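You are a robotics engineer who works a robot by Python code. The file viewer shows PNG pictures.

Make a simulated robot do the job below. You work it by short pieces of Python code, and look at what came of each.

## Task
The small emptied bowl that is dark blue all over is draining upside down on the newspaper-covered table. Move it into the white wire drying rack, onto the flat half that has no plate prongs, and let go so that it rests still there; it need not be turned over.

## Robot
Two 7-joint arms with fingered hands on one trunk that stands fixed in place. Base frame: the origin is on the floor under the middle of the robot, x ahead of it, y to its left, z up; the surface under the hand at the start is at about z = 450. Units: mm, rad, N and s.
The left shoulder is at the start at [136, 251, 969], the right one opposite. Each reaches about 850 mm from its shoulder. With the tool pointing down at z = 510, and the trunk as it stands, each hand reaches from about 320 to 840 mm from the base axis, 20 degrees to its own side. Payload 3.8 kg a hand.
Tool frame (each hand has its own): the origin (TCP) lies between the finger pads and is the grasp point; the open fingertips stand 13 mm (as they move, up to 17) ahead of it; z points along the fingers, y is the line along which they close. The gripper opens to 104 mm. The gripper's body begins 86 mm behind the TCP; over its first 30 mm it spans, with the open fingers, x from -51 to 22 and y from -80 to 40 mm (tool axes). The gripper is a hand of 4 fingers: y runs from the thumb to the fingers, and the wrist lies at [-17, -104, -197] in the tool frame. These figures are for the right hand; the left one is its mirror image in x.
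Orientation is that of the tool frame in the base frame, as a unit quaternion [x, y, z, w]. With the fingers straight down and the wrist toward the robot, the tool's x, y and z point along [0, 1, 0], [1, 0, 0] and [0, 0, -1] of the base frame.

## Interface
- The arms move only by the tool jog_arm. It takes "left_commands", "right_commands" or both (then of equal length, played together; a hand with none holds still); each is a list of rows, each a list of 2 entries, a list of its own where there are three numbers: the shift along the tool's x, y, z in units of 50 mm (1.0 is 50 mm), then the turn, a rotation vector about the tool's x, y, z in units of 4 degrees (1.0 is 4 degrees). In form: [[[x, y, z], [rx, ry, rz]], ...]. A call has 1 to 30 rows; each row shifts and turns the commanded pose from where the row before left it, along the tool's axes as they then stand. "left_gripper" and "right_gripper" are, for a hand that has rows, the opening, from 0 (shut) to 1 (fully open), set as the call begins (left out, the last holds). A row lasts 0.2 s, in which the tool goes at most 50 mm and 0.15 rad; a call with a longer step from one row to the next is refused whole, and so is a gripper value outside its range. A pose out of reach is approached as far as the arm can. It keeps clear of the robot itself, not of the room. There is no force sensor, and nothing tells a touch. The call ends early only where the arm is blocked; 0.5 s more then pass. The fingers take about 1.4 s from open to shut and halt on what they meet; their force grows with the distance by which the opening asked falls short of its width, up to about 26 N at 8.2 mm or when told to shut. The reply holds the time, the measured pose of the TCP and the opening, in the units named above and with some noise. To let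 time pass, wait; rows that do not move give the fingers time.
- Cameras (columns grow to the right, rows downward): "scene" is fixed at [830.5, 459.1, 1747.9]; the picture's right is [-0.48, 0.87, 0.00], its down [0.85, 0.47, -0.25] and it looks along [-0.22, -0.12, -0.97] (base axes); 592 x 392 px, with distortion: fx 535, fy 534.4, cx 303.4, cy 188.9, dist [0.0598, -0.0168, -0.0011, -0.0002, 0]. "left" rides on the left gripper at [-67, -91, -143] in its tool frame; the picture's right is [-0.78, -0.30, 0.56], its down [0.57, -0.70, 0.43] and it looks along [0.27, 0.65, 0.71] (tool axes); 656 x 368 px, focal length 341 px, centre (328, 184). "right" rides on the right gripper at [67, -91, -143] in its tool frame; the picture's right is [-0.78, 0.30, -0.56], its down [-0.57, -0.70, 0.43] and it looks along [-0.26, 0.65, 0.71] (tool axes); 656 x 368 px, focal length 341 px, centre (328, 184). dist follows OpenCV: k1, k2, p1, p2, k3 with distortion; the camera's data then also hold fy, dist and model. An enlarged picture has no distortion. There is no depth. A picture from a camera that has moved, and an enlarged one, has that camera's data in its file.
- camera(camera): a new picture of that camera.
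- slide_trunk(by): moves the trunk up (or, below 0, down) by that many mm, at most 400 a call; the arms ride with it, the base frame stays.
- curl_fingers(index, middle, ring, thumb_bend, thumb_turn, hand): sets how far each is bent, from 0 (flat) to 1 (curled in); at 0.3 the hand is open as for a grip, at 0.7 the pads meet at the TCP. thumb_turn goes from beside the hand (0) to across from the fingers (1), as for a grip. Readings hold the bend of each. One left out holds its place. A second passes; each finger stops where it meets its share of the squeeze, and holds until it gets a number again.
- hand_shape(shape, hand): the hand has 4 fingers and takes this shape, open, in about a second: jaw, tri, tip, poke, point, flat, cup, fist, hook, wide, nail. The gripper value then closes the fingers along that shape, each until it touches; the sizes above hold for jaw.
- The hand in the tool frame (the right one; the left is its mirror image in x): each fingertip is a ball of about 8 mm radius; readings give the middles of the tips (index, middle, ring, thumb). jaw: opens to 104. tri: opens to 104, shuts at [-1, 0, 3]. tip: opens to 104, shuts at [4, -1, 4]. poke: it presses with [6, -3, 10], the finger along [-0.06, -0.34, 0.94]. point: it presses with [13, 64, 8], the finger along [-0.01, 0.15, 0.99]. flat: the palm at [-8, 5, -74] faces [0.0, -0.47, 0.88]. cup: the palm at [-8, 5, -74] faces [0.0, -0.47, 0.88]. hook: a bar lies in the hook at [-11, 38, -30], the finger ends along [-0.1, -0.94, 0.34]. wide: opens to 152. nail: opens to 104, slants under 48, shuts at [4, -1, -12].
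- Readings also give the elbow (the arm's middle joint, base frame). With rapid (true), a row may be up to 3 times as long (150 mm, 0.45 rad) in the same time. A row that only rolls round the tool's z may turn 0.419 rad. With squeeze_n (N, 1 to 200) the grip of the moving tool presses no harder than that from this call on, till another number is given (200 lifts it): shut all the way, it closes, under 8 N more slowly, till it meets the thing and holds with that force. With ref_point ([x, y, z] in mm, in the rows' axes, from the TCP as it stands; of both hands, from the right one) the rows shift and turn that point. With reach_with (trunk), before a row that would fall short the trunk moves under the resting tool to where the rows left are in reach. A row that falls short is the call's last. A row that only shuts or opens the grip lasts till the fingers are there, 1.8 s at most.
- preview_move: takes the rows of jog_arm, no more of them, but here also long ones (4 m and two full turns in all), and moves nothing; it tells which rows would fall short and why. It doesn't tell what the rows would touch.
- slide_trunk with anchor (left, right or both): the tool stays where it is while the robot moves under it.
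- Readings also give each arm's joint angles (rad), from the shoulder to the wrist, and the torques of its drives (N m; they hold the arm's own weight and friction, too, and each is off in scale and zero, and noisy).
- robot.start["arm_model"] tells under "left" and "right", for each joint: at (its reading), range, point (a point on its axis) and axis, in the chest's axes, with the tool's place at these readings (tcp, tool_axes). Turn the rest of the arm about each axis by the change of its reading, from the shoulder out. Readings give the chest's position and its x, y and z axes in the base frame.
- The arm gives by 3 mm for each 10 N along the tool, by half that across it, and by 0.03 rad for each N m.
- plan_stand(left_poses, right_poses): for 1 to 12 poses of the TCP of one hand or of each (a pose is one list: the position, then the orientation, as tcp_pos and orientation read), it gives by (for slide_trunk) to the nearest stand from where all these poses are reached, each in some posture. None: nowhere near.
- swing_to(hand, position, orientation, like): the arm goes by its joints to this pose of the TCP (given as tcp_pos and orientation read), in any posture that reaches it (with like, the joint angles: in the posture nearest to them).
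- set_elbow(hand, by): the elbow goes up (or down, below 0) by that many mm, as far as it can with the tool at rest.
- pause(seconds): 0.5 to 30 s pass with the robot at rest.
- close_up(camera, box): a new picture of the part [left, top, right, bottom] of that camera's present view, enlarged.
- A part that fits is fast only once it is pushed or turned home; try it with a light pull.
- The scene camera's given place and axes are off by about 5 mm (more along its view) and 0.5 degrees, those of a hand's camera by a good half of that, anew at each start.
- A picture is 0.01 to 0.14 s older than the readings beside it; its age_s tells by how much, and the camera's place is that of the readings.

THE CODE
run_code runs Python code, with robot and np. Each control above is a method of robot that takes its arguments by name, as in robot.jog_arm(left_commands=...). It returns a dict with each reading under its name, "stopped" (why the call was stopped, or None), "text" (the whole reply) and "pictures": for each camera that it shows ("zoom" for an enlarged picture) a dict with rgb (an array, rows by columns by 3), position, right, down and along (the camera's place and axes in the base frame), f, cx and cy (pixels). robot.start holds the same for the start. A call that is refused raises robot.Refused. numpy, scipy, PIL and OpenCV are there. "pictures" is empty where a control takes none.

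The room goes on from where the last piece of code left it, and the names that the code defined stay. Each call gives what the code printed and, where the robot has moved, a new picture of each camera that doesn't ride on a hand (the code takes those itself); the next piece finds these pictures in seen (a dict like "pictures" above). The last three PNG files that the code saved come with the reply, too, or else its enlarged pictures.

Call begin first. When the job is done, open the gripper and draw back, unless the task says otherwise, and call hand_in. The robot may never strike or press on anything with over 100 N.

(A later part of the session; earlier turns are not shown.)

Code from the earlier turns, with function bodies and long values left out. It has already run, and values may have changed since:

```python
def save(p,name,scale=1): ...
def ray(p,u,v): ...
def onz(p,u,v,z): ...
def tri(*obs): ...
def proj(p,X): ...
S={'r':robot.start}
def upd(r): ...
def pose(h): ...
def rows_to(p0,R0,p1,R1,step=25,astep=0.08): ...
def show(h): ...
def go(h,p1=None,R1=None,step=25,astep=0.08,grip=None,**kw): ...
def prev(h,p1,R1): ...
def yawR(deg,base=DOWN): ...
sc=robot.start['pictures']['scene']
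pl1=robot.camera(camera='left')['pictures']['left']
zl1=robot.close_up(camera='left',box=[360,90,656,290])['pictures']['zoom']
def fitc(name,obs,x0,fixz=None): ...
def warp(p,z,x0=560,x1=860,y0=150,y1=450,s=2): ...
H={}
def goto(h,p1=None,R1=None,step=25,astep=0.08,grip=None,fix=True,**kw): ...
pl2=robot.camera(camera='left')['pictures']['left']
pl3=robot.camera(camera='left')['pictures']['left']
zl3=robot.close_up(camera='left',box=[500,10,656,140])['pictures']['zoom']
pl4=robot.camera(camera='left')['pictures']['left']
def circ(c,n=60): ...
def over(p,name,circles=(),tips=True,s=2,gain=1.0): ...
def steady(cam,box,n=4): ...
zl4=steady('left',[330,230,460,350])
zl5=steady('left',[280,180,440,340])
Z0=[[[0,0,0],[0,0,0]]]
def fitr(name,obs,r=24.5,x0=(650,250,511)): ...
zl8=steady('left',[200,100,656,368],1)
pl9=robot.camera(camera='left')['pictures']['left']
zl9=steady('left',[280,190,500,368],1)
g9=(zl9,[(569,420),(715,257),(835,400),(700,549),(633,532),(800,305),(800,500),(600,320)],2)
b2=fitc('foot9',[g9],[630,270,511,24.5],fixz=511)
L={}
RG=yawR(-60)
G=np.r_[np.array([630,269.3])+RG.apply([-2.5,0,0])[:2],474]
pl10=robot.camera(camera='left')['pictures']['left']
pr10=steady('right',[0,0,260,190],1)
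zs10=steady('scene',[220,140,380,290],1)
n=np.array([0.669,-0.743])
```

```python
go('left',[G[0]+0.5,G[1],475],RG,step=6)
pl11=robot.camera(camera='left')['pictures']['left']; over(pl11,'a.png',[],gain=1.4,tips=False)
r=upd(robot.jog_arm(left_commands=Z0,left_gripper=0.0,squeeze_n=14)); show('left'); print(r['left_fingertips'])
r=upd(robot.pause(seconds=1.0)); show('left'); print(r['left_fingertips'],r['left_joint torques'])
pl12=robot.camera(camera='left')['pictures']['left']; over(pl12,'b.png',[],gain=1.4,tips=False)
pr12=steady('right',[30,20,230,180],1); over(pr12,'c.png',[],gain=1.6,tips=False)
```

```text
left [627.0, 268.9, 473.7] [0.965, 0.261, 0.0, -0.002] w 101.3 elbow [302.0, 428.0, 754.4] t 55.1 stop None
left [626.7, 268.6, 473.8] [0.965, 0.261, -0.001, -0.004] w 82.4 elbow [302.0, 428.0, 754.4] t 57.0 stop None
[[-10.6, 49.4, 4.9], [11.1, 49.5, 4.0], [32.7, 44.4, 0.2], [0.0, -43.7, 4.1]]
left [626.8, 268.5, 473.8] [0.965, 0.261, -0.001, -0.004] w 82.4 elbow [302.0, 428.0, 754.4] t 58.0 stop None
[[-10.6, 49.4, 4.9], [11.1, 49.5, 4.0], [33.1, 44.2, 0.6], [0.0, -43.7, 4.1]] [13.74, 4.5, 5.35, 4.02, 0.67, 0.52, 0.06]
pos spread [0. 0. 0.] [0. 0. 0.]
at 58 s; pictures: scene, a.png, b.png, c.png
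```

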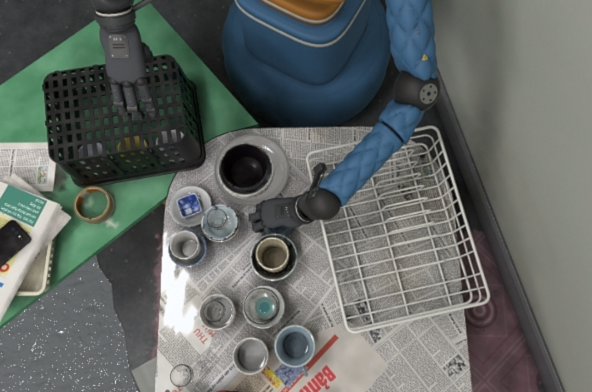

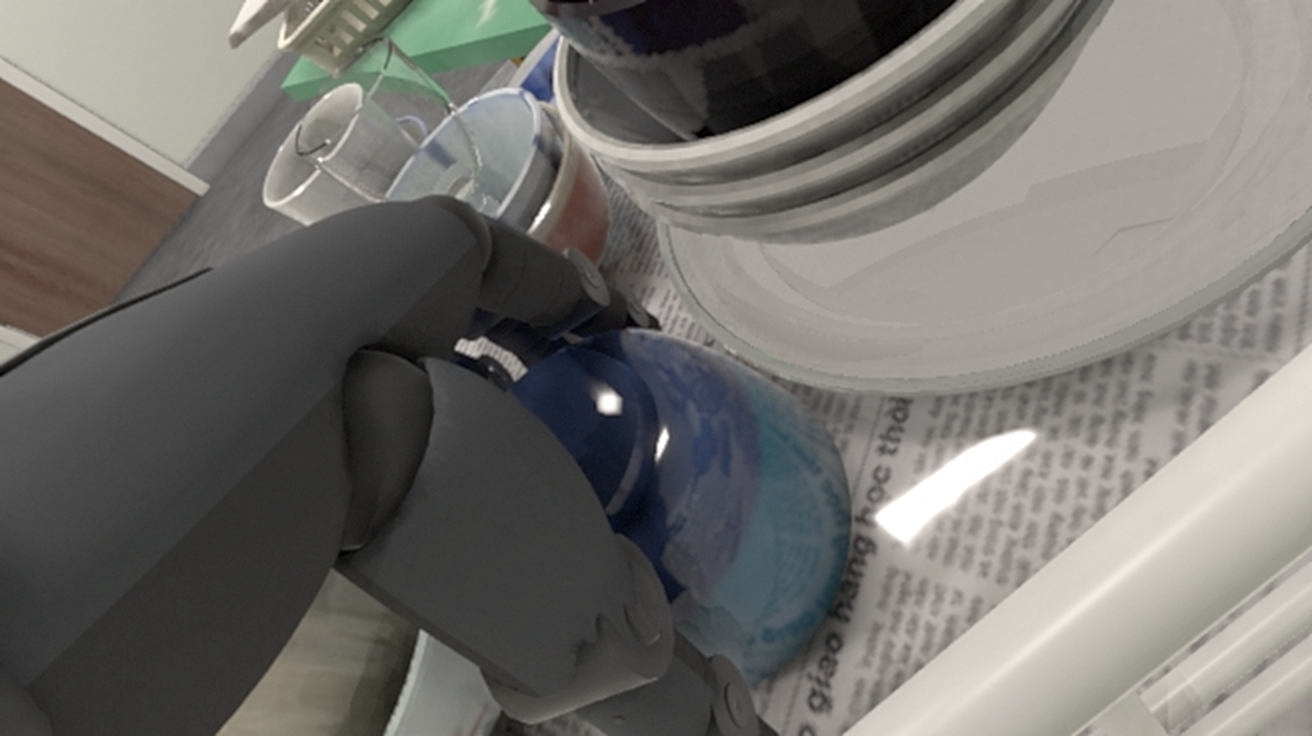

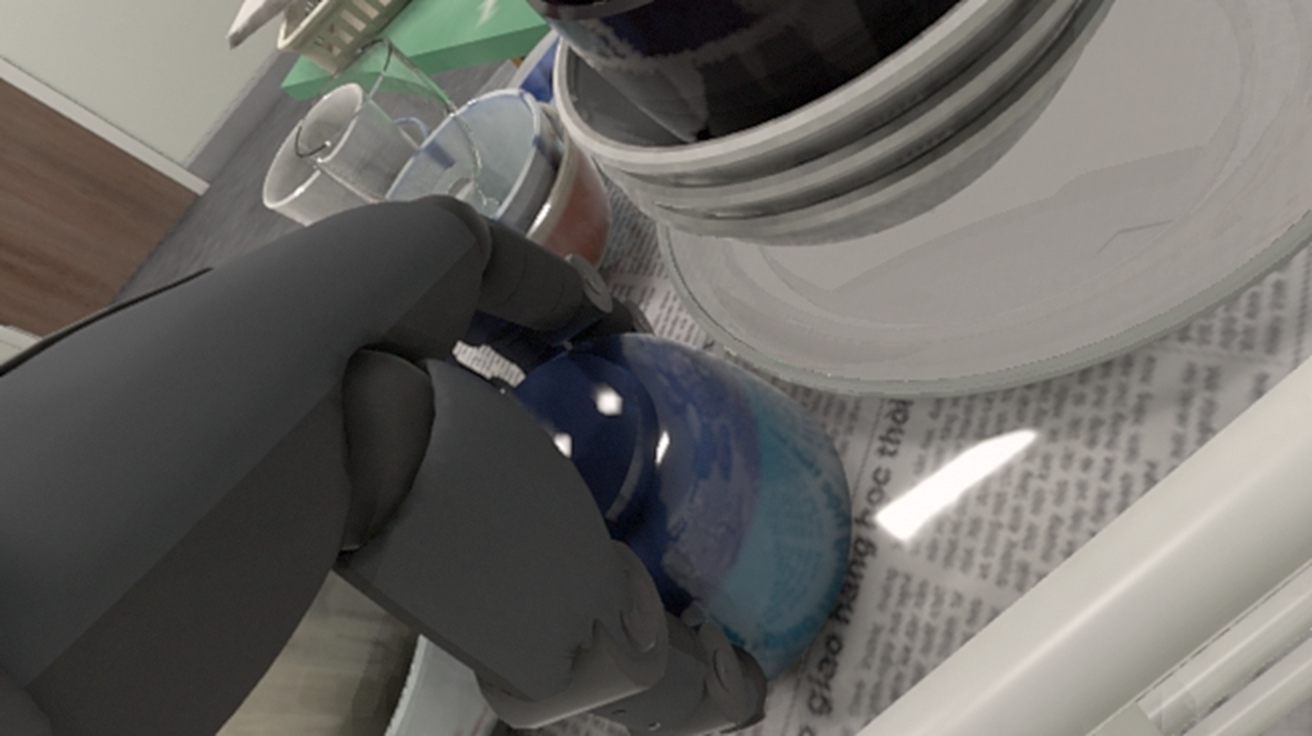

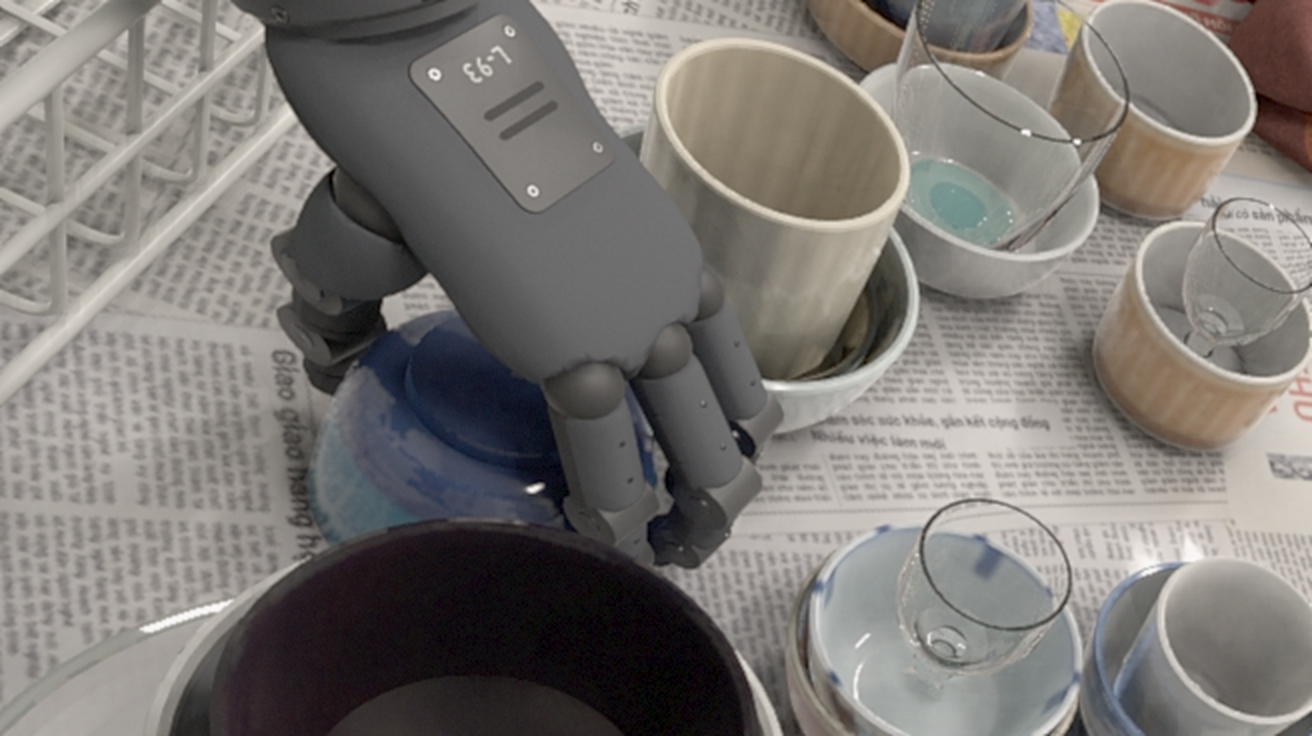

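```python
p,R=pose('left'); PG=p.copy()
go('left',p+[-3,1,18],None,step=4)
r=upd(robot.pause(seconds=1.0)); show('left'); print(r['left_fingertips'],r['left_joint torques'])
pl13=robot.camera(camera='left')['pictures']['left']; over(pl13,'b.png',[],gain=1.4,tips=False)
pr13=steady('right',[30,20,230,180],1); over(pr13,'c.png',[],gain=1.6,tips=False)
```

```text
left [624.4, 270.5, 492.8] [0.965, 0.261, -0.001, -0.004] w 82.4 elbow [299.4, 434.6, 759.0] t 59.4 stop None
left [624.5, 270.7, 492.8] [0.965, 0.261, -0.001, -0.004] w 82.3 elbow [299.4, 434.6, 759.0] t 60.4 stop None
[[-10.6, 49.4, 4.9], [11.1, 49.5, 4.0], [33.1, 44.2, 0.6], [0.5, -44.6, 4.7]] [14.71, 5.65, 6.16, 4.22, 0.74, 0.52, 0.07]
pos spread [0. 0. 0.] [0. 0. 0.]
at 60 s; pictures: scene, b.png, c.png
```

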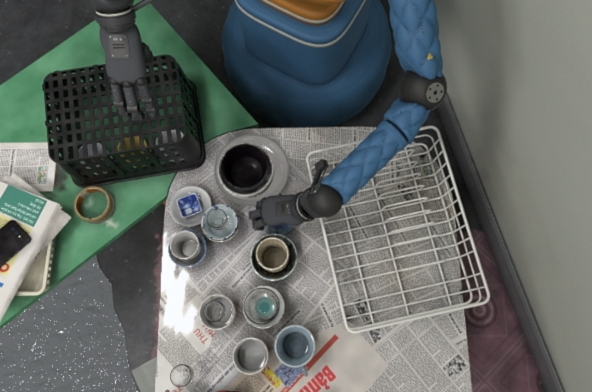

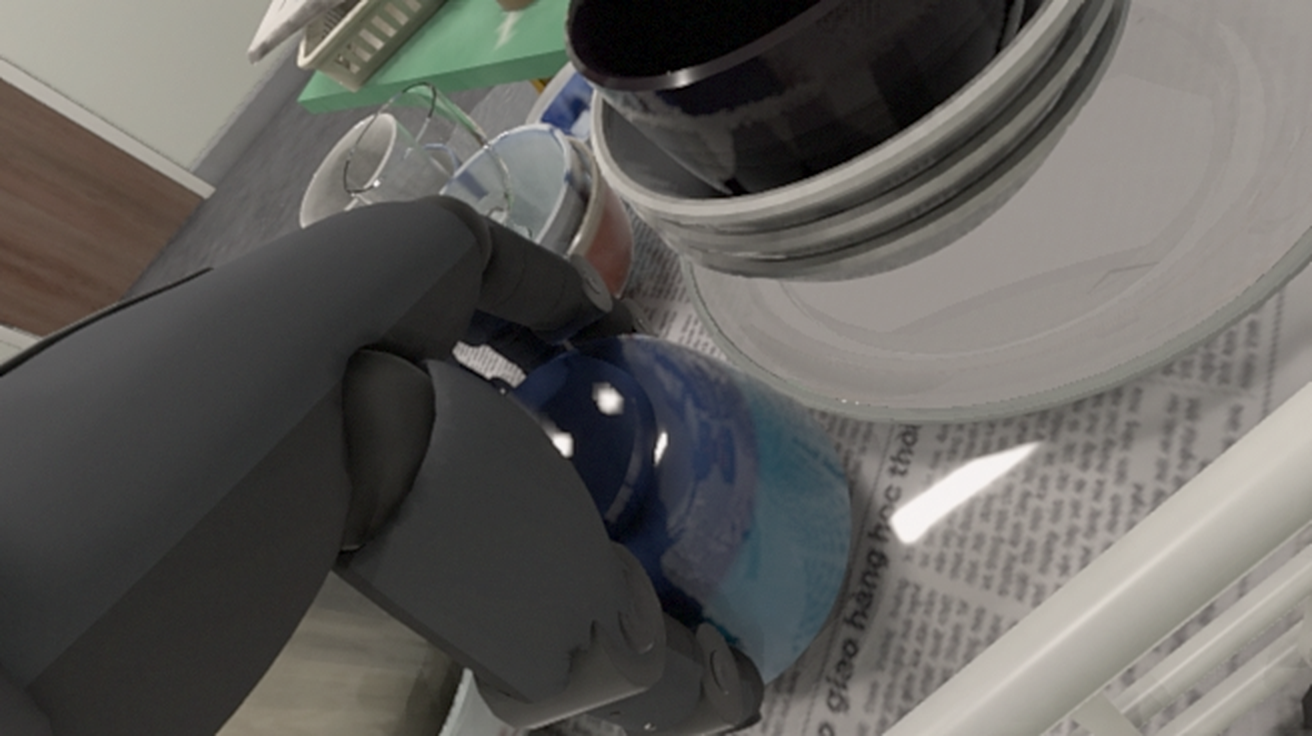

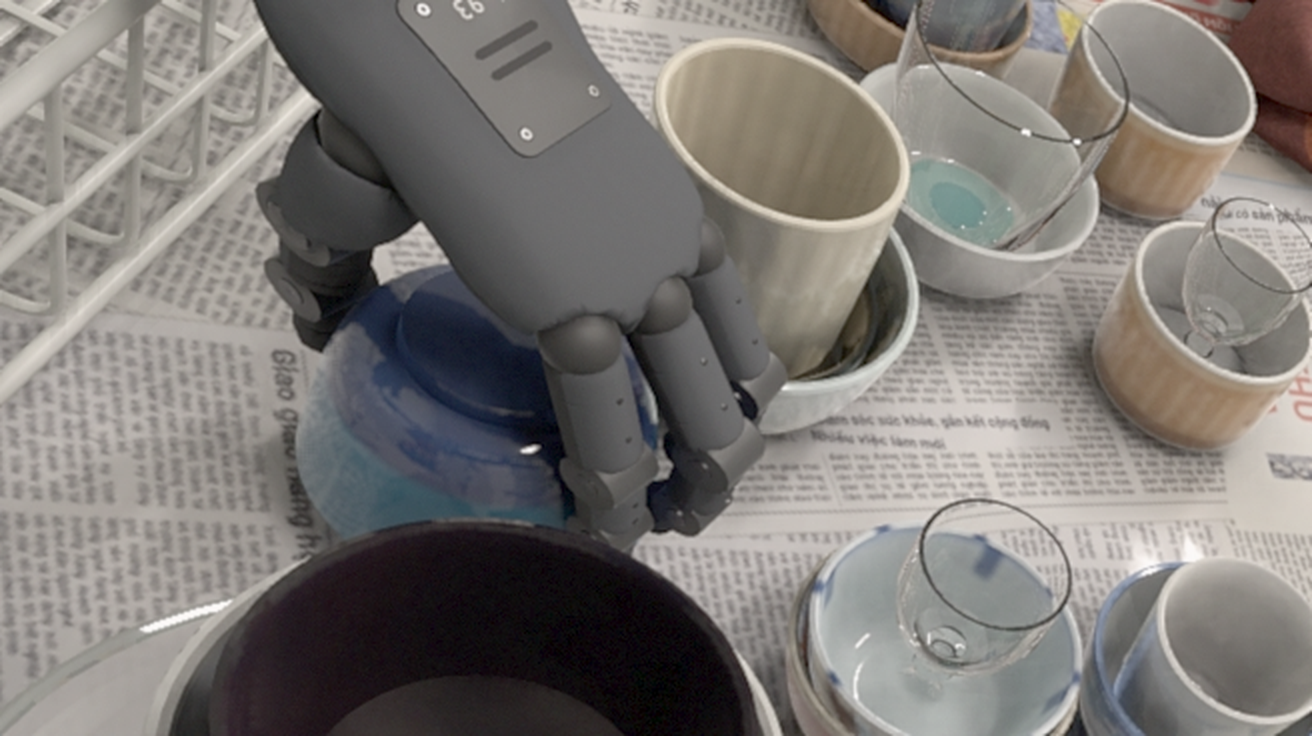

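```python
p,R=pose('left')
go('left',p+[-4,0,14],None,step=4)
p,R=pose('left')
go('left',p+[-3,-1,25],None,step=5)
p,R=pose('left')
go('left',[p[0],p[1],670],None,step=10)
print(S['r']['left_fingertips'])
pl14=robot.camera(camera='left')['pictures']['left']; over(pl14,'b.png',[],gain=1.4,tips=False)
pr14=steady('right',[0,0,300,200],1); over(pr14,'c.png',[],gain=1.6,tips=False)
prev('left',[587,471,670],yawR(35))
```

```text
left [619.5, 270.7, 505.4] [0.965, 0.261, -0.001, -0.004] w 82.2 elbow [295.7, 444.4, 762.2] t 61.4 stop None
left [617.4, 268.7, 530.6] [0.965, 0.262, 0.0, -0.003] w 82.1 elbow [292.7, 452.3, 770.1] t 62.9 stop None
left [616.9, 270.6, 671.2] [0.965, 0.262, -0.001, -0.003] w 82.1 elbow [305.5, 482.2, 819.0] t 66.1 stop None
[[-10.6, 49.4, 4.9], [11.6, 49.4, 4.3], [33.1, 44.2, 0.6], [0.2, -44.0, 3.8]]
pos spread [0. 0. 0.] [0. 0. 0.]
every row is in reach
left fingertips at the last pose, as now bent (base frame): [[633.0, 489.0, 665.0], [621.0, 507.0, 666.0], [604.0, 522.0, 670.0], [551.0, 445.0, 666.0]]
at 66 s; pictures: scene, b.png, c.png
```

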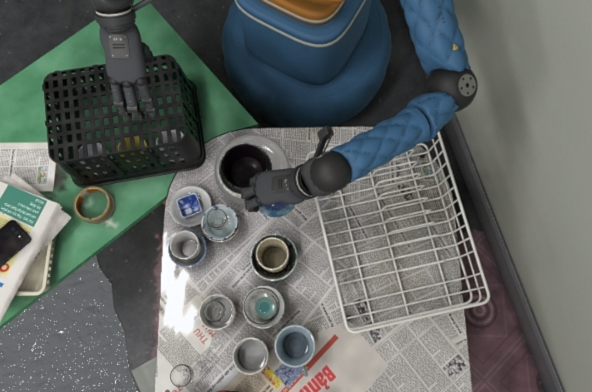

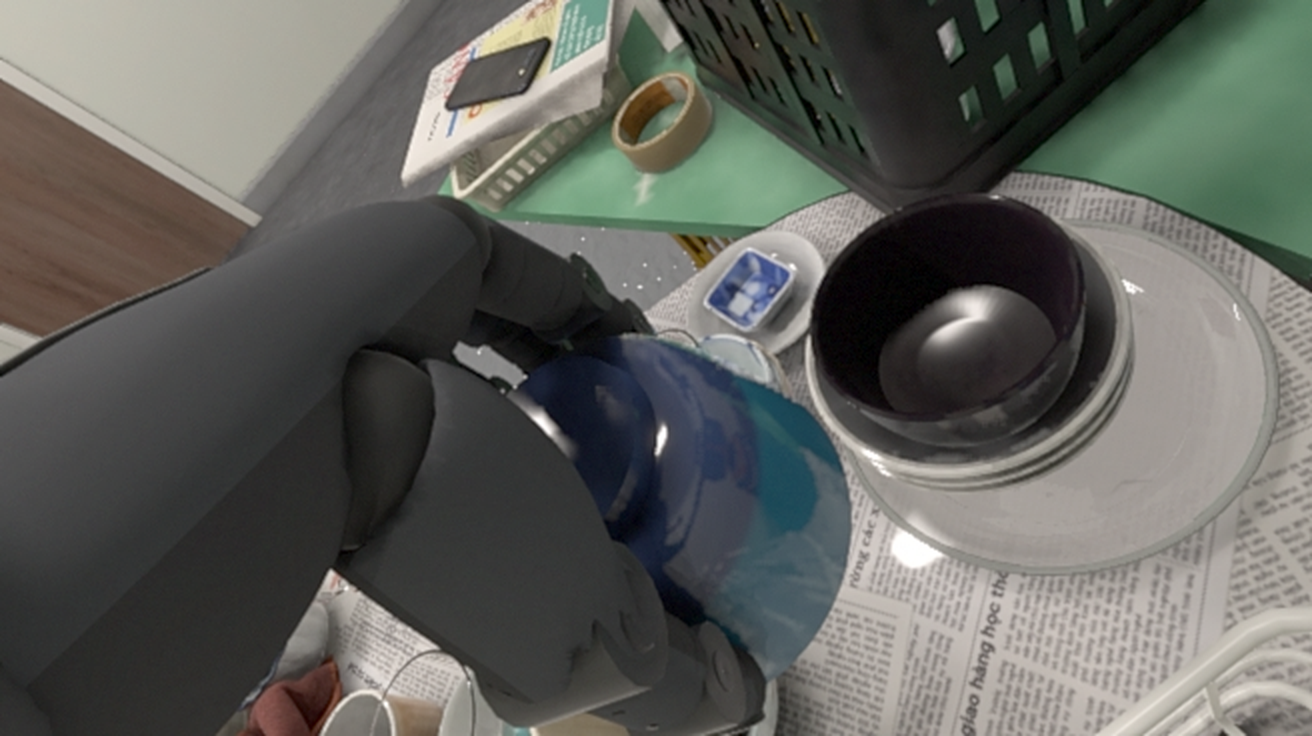

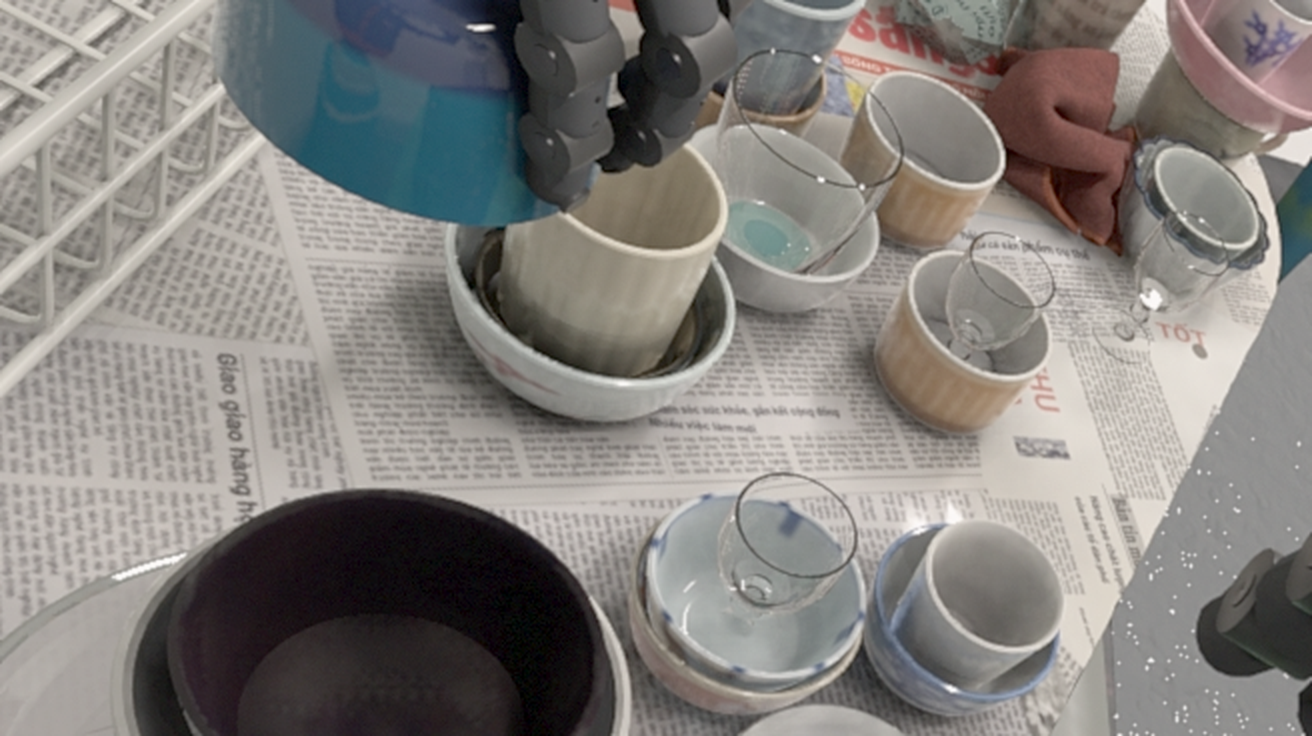

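```python
print('wall foot',onz(sc,400,10,0),onz(sc,470,200,0),onz(sc,545,385,0))
go('left',[600,380,670],yawR(-12),step=12,astep=0.06)
go('left',[587,470,660],yawR(35),step=12,astep=0.06)
print(S['r']['left_fingertips'],S['r']['left_joint angles'])
pl15=robot.camera(camera='left')['pictures']['left']; over(pl15,'a.png',[],gain=1.2,tips=False)
zs15=steady('scene',[295,120,500,340],1); over(zs15,'b.png',[[587,470,466,46]],gain=1.0,tips=False)
prev('left',[587,470,490],yawR(35))
```

```text
wall foot [-336.637  217.616    0.   ] [192.915 742.292   0.   ] [ 612.887 1176.648    0.   ]
left [601.1, 380.5, 669.1] [0.779, 0.627, 0.001, 0.001] w 78.5 elbow [223.1, 538.4, 849.4] t 69.5 stop None
left [586.8, 468.7, 662.4] [0.462, 0.887, -0.002, -0.003] w 78.2 elbow [214.0, 540.2, 841.3] t 72.7 stop None
[[-11.0, 47.6, 5.8], [11.6, 49.4, 4.3], [33.1, 44.2, 0.6], [-0.1, -43.3, 2.4]] [0.686, 1.15, -0.442, 1.916, 0.611, -1.375, 1.136]
pos spread [0. 0. 0.] [0. 0. 0.]
every row is in reach
left fingertips at the last pose, as now bent (base frame): [[632.0, 489.0, 484.0], [620.0, 507.0, 485.0], [603.0, 522.0, 489.0], [550.0, 445.0, 486.0]]
at 73 s; pictures: scene, a.png, b.png
```

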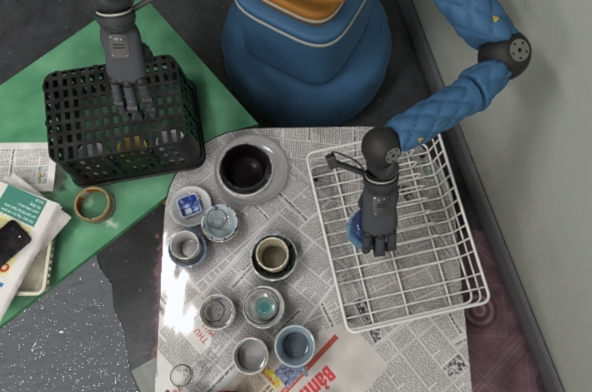

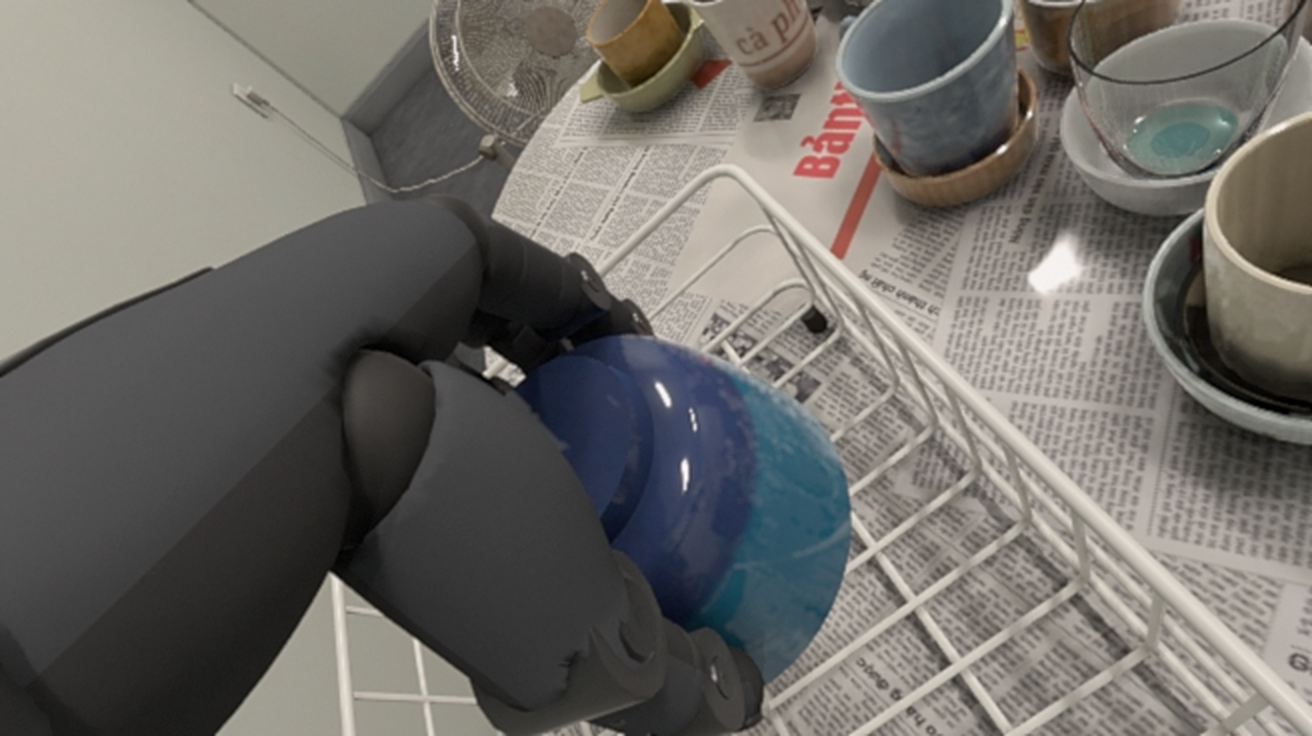

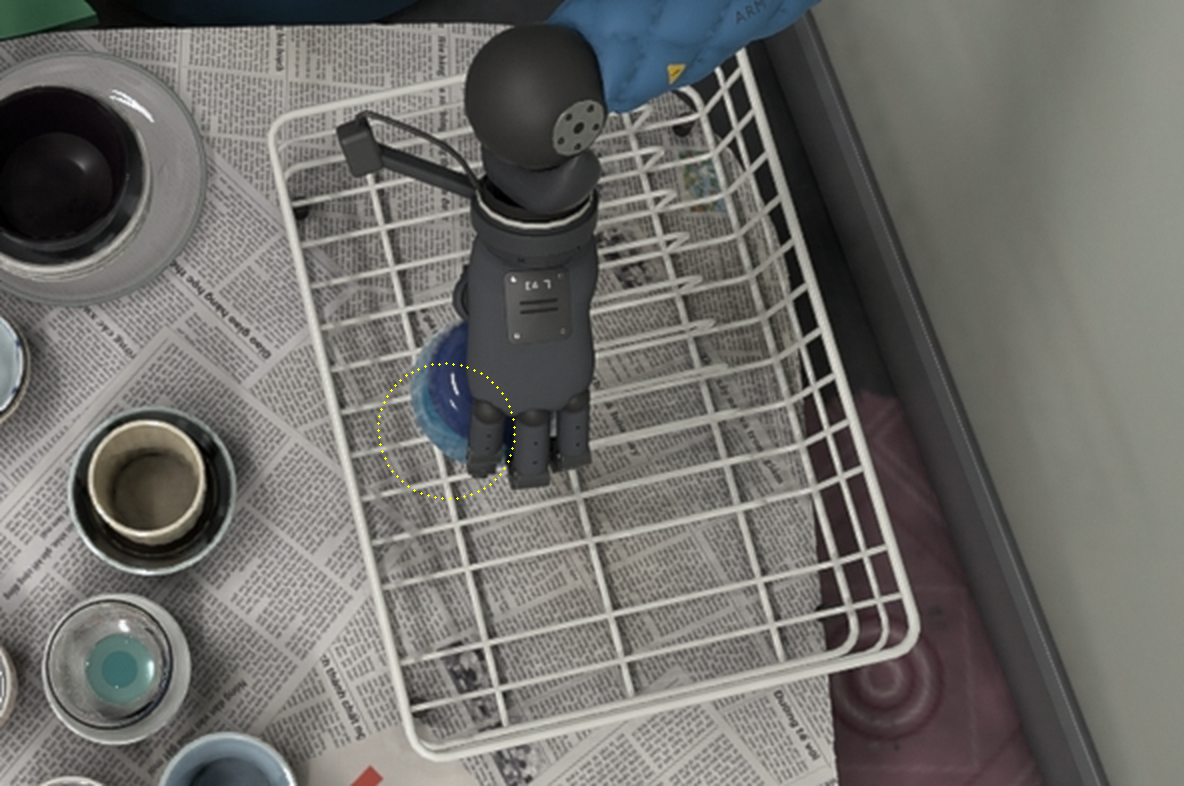

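```python
for uv in [(875,548),(913,603),(957,672)]: print(onz(pl15,uv[0]/2,uv[1]/2,466))
TP=np.array([585.5,470.5])
go('left',[TP[0],TP[1],580],yawR(38),step=10)
go('left',[TP[0],TP[1],520],yawR(38),step=8)
print(S['r']['left_fingertips'],S['r']['left_joint torques'])
pl16=robot.camera(camera='left')['pictures']['left']; over(pl16,'a.png',[],gain=1.2,tips=False)
zs16=steady('scene',[310,150,450,290],1); over(zs16,'b.png',[],gain=1.0,tips=False)
```

```text
[616.969 479.944 466.   ]
[593.305 460.377 466.   ]
[567.121 440.424 466.   ]
left [584.6, 470.2, 579.2] [0.439, 0.898, 0.0, 0.0] w 78.2 elbow [212.0, 523.5, 811.0] t 75.4 stop None
left [585.0, 470.9, 518.5] [0.435, 0.901, 0.003, 0.003] w 78.1 elbow [208.4, 504.7, 781.3] t 77.5 stop None
[[-11.0, 47.6, 5.8], [11.6, 49.4, 4.3], [33.1, 44.2, 0.6], [0.7, -43.2, 3.4]] [10.46, 10.32, 7.07, 3.99, -0.82, 0.31, 0.11]
pos spread [0. 0. 0.] [0. 0. 0.]
at 77 s; pictures: scene, a.png, b.png
```

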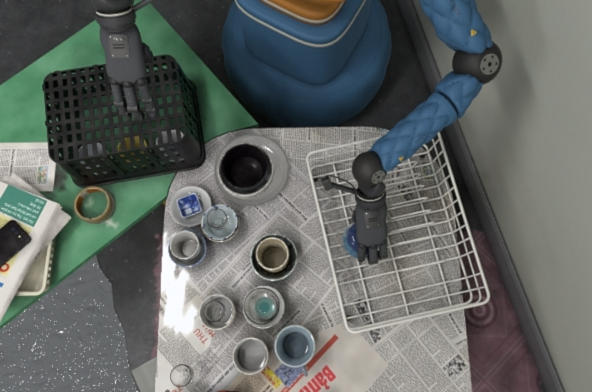

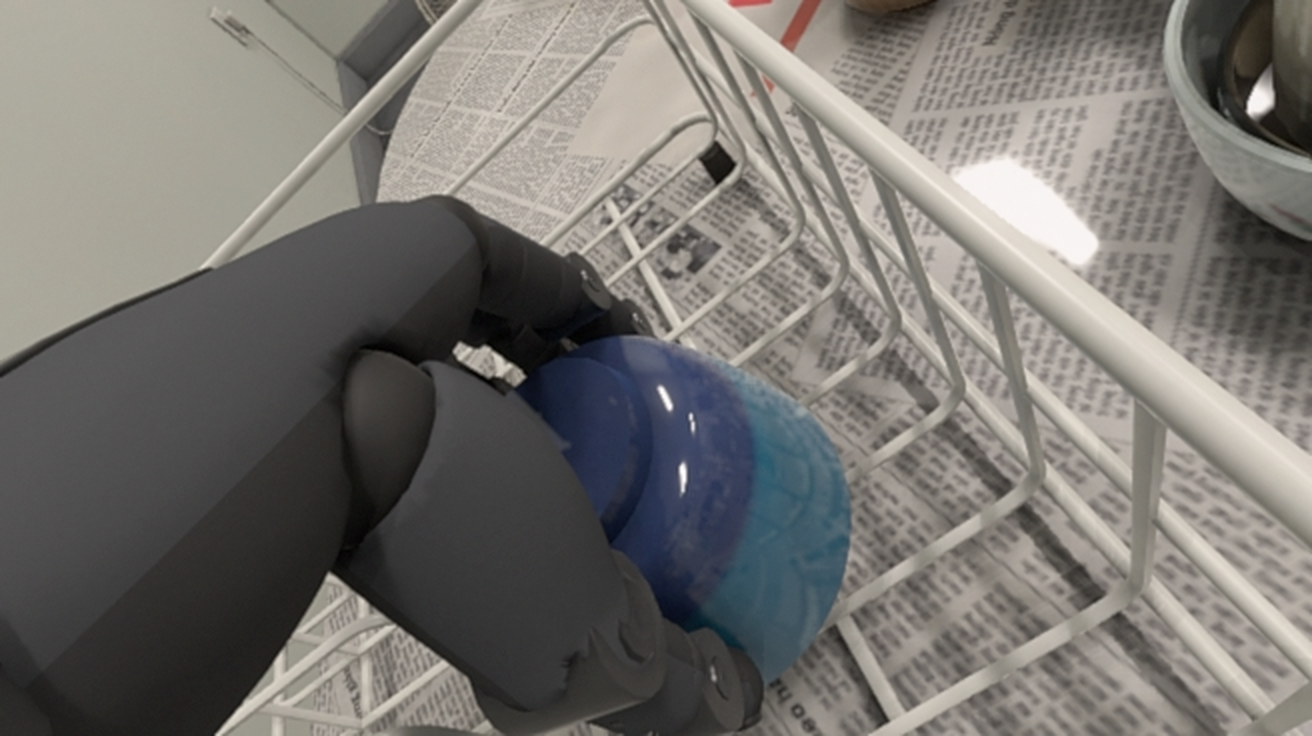

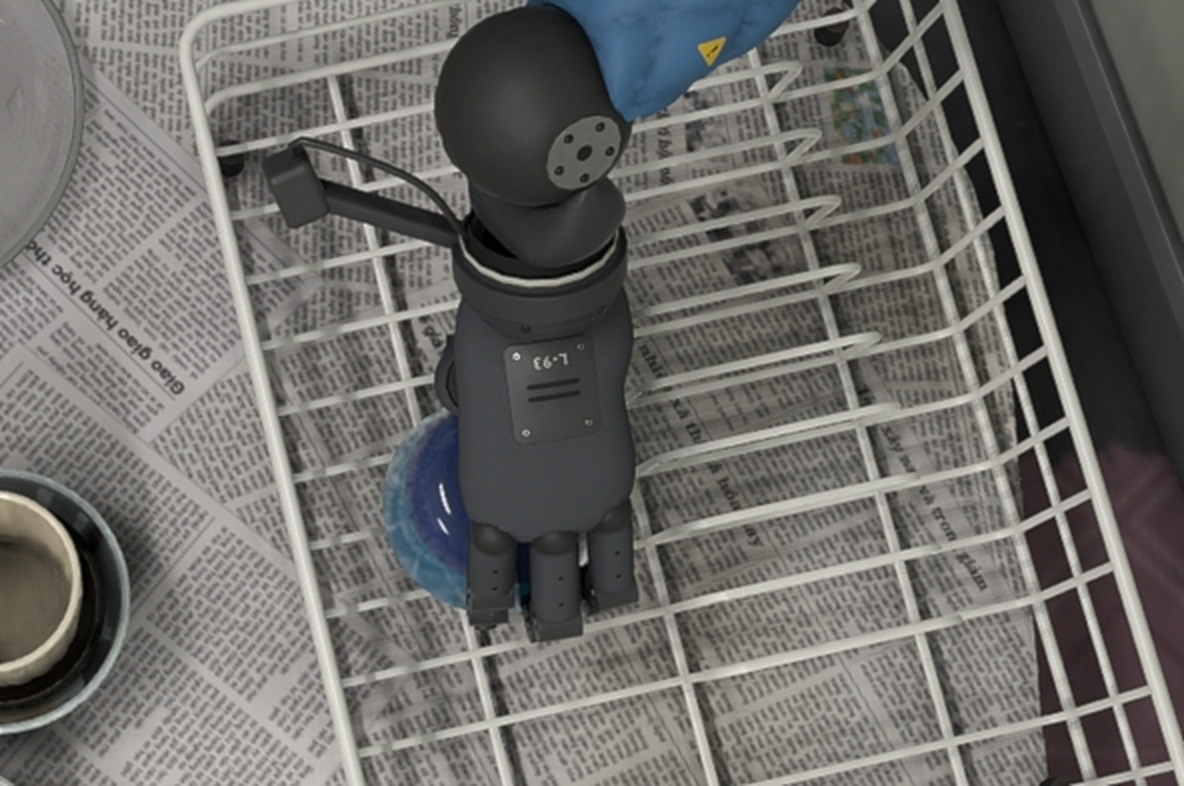

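```python
print(tri((pl16,420,306.5),(pl15,477,335),(pl2,1047/2,568/2),(pl3,1028/2,526/2)))
print(tri((pl16,420,306.5),(pl3,1028/2,526/2)),tri((pl16,639/2,259/2),(pl3,738/2,491/2)))
for z in (465,470,475): print(z,onz(pl16,420,306.5,z),onz(pl16,900/2,728/2,z),onz(pl16,668/2,340/2,z))
def rimpos(p):
    a=np.asarray(p['rgb']).astype(float)
    m=(a[...,2]>a[...,0]+18)
    m[:160]=False; m[:,:340]=False; m[:,450:]=False
    ys,xs=np.nonzero(m); return round(xs.mean(),2),round(ys.mean(),2),len(xs)
print(rimpos(pl16))
zc=518.5
def down(d):
    global zc
    p,R=pose('left'); n=max(1,int(np.ceil(abs(d)/3)))
    r=upd(robot.jog_arm(left_commands=[[(R.inv().apply([0,0,-d/n])/50).tolist(),[0,0,0]]]*n+Z0)); zc-=d
    q=robot.camera(camera='left')['pictures']['left']
    print('cmd',round(zc,1),r['left_tcp_pos'],r['left_grip_width'],r['left_joint torques'],rimpos(q),r['stopped']); return q
q=down(10); q=down(3); q=down(3)
over(q,'a.png',[],gain=1.2,tips=False)
```

```text
(array([571.327, 440.369, 465.803]), [2.1, 3.9, 1.8, 1.7])
(array([573.622, 441.261, 460.15 ]), [0.3, 0.3]) (array([705.193, 556.577, 466.945]), [1.1, 1.1])
465 [572.9   439.187 465.   ] [548.436 419.129 465.   ] [664.579 528.72  465.   ]
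470 [572.439 437.188 470.   ] [548.595 417.639 470.   ] [661.791 524.45  470.   ]
475 [571.977 435.189 475.   ] [548.754 416.149 475.   ] [659.004 520.18  475.   ]
(np.float64(378.55), np.float64(256.74), 9941)
cmd 508.5 [586.4, 470.4, 509.4] 78.2 [10.97, 10.61, 7.2, 3.71, -0.74, 0.36, 0.05] (np.float64(378.93), np.float64(256.81), 10036) None
cmd 505.5 [585.6, 471.4, 506.5] 78.2 [10.49, 9.61, 6.94, 3.8, -0.79, 0.42, 0.09] (np.float64(378.83), np.float64(256.96), 10122) None
cmd 502.5 [585.8, 471.3, 504.1] 80.9 [11.35, 9.67, 6.94, 3.72, -0.72, 0.34, 0.03] (np.float64(378.35), np.float64(258.0), 9893) None
at 81 s; pictures: scene, a.png
```

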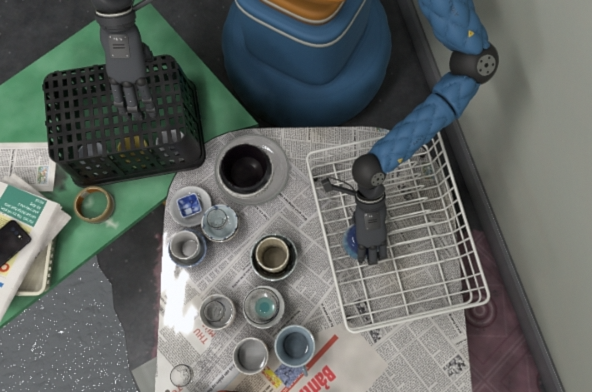

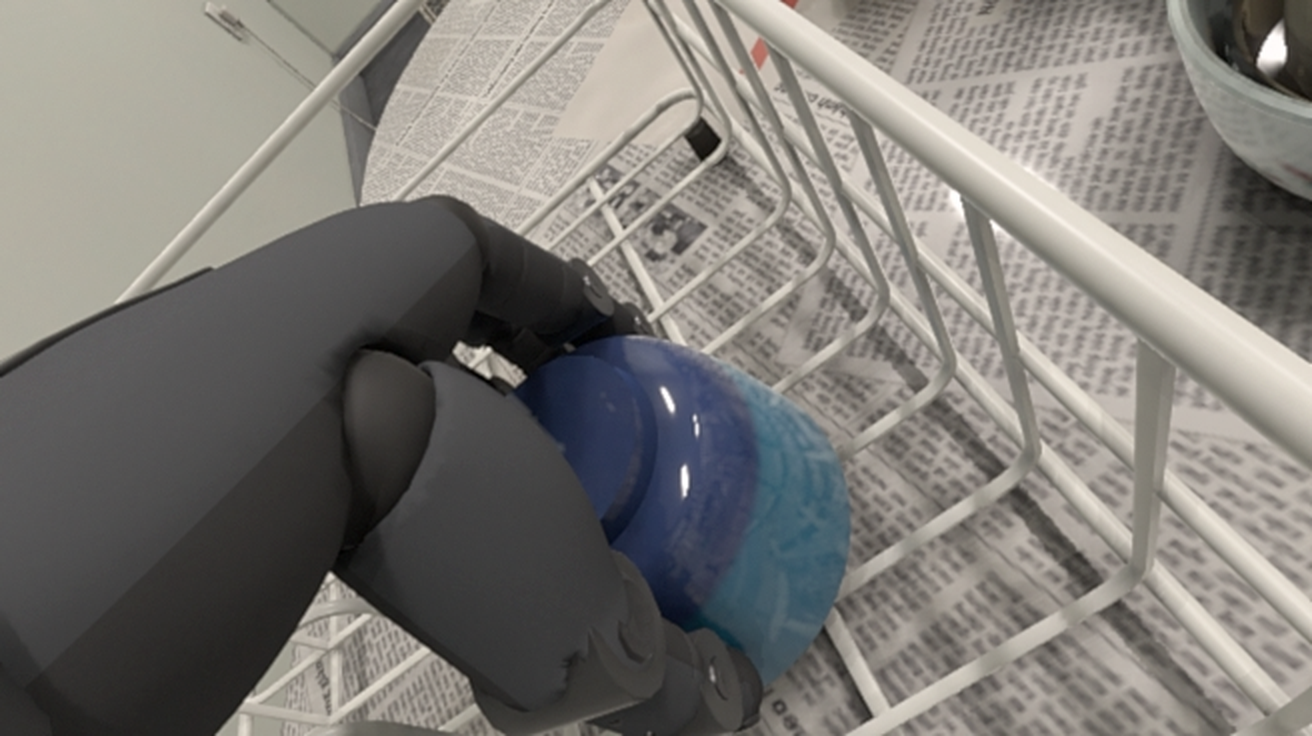

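```python
print(S['r']['left_fingertips'])
q1=down(2.5); print(S['r']['left_fingertips'])
q2=down(2.5); print(S['r']['left_fingertips'])
over(q1,'a.png',[],gain=1.2,tips=False); over(q2,'b.png',[],gain=1.2,tips=False)
```

```text
[[-11.0, 47.6, 5.8], [11.6, 49.4, 4.3], [33.1, 44.2, 0.6], [1.1, -44.5, 3.4]]
cmd 500.0 [585.5, 470.5, 501.5] 81.5 [10.29, 10.06, 6.97, 3.8, -0.75, 0.37, 0.08] (np.float64(379.09), np.float64(256.47), 9685) None
[[-11.0, 47.6, 5.8], [11.6, 49.4, 4.3], [33.1, 44.2, 0.6], [0.3, -43.8, 3.0]]
cmd 497.5 [586.3, 470.2, 499.5] 81.4 [10.75, 9.61, 6.81, 3.86, -0.76, 0.36, 0.07] (np.float64(378.86), np.float64(256.41), 9764) None
[[-11.0, 47.6, 5.8], [11.6, 49.4, 4.3], [33.1, 44.2, 0.6], [0.3, -43.8, 3.0]]
at 83 s; pictures: scene, a.png, b.png
```

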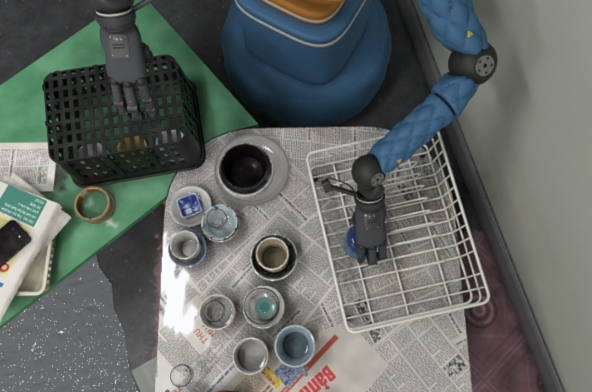

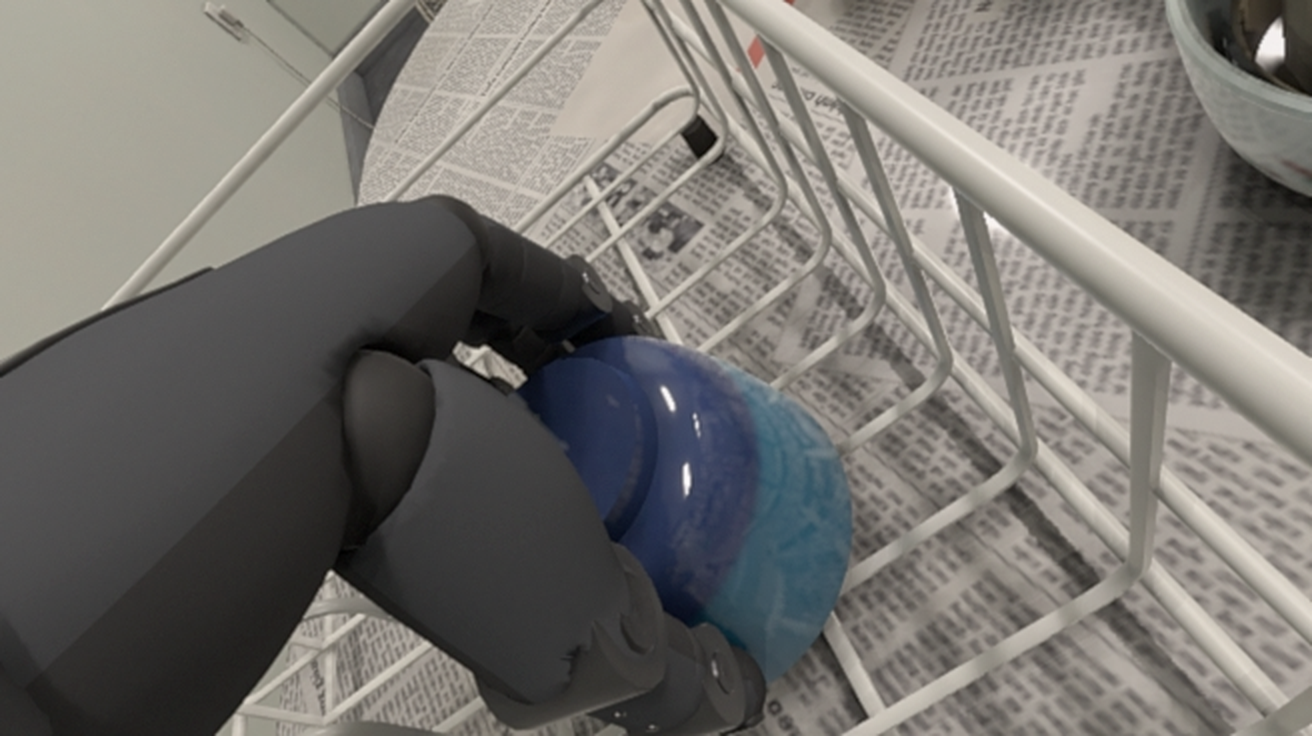

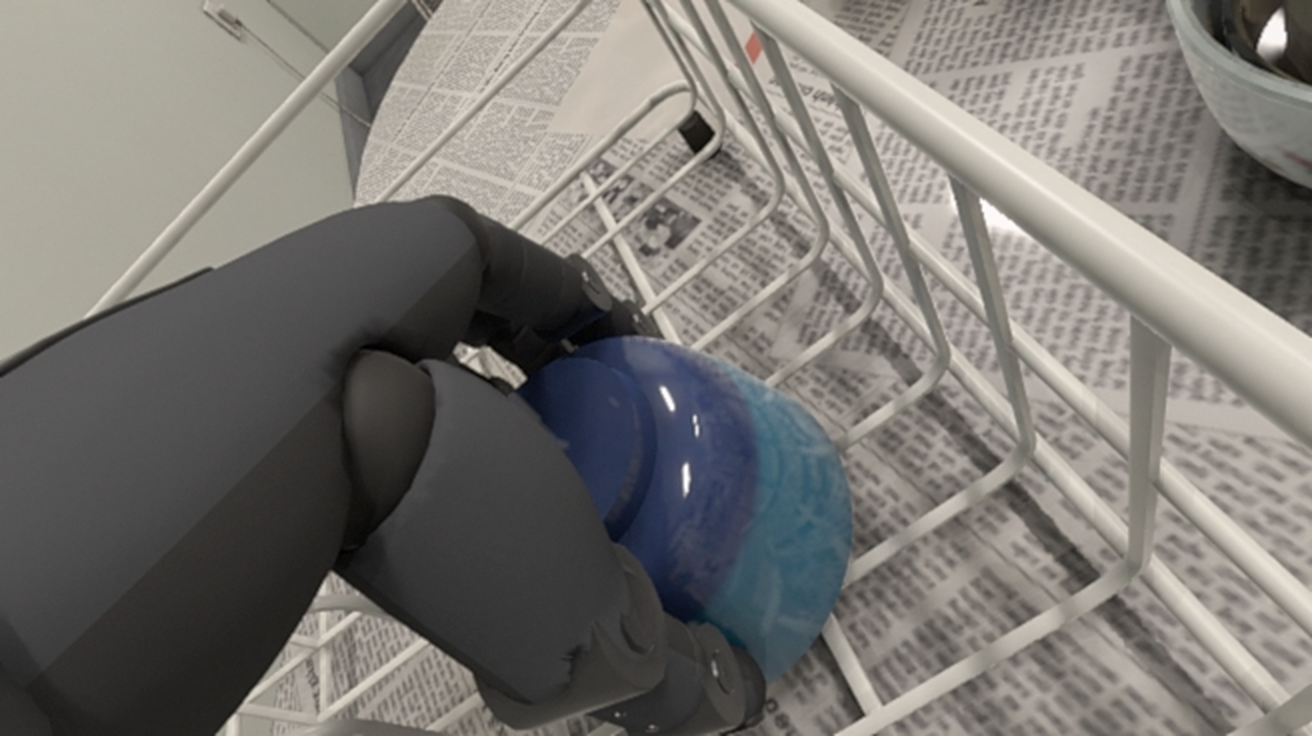

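```python
for i in range(6):
    q=down(2)
    T=S['r']['left_joint torques']
    if T[0]+T[1]+T[2]<25.3 or S['r']['left_tcp_pos'][2]-zc>3.6: break
print(S['r']['left_fingertips'])
over(q,'a.png',[],gain=1.2,tips=False)
```

```text
cmd 495.5 [585.9, 471.6, 499.1] 81.1 [9.94, 9.23, 5.77, 3.13, -0.48, 0.19, 0.0] (np.float64(378.64), np.float64(256.33), 9608) None
[[-11.0, 47.6, 5.8], [11.6, 49.4, 4.3], [33.1, 44.2, 0.6], [0.3, -43.8, 3.0]]
at 83 s; pictures: scene, a.png
```

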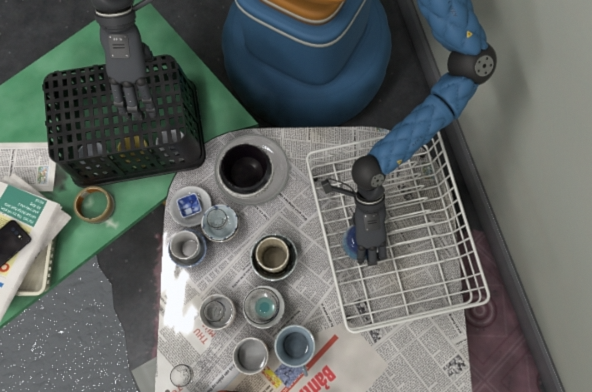

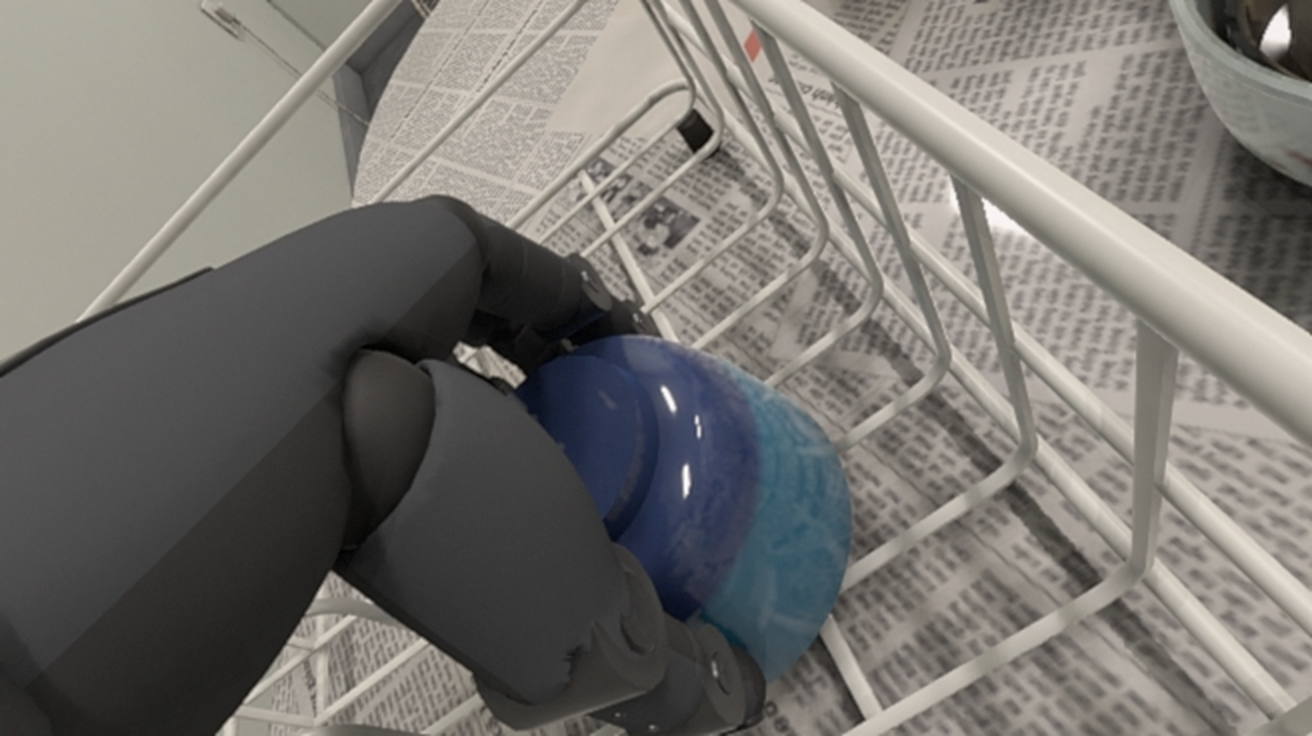

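```python
r=upd(robot.jog_arm(left_commands=Z0*2,left_gripper=0.88)); show('left')
r=upd(robot.jog_arm(left_commands=Z0*2,left_gripper=1.0)); show('left'); print(r['left_fingertips'])
q=robot.camera(camera='left')['pictures']['left']; over(q,'a.png',[],gain=1.2,tips=False)
p,R=pose('left')
go('left',[p[0],p[1],560],None,step=7)
go('left',[p[0],p[1],700],None,step=20)
q=robot.camera(camera='left')['pictures']['left']; over(q,'b.png',[],gain=1.2,tips=False)
```

```text
left [585.6, 471.3, 498.2] [0.436, 0.9, 0.002, 0.003] w 92.4 elbow [208.9, 498.7, 770.6] t 84.8 stop None
left [585.6, 471.3, 498.2] [0.436, 0.9, 0.003, 0.003] w 96.2 elbow [208.9, 498.7, 770.6] t 90.2 stop None
[[-12.2, 59.1, 2.5], [11.6, 59.5, 3.6], [35.4, 60.1, -0.1], [-0.2, -59.2, 1.3]]
left [586.3, 470.0, 559.8] [0.436, 0.9, 0.002, 0.003] w 96.2 elbow [211.4, 514.5, 799.5] t 93.5 stop None
left [583.9, 472.2, 700.4] [0.436, 0.9, 0.003, 0.003] w 96.2 elbow [216.5, 540.6, 853.2] t 95.8 stop None
at 96 s; pictures: scene, a.png, b.png
```

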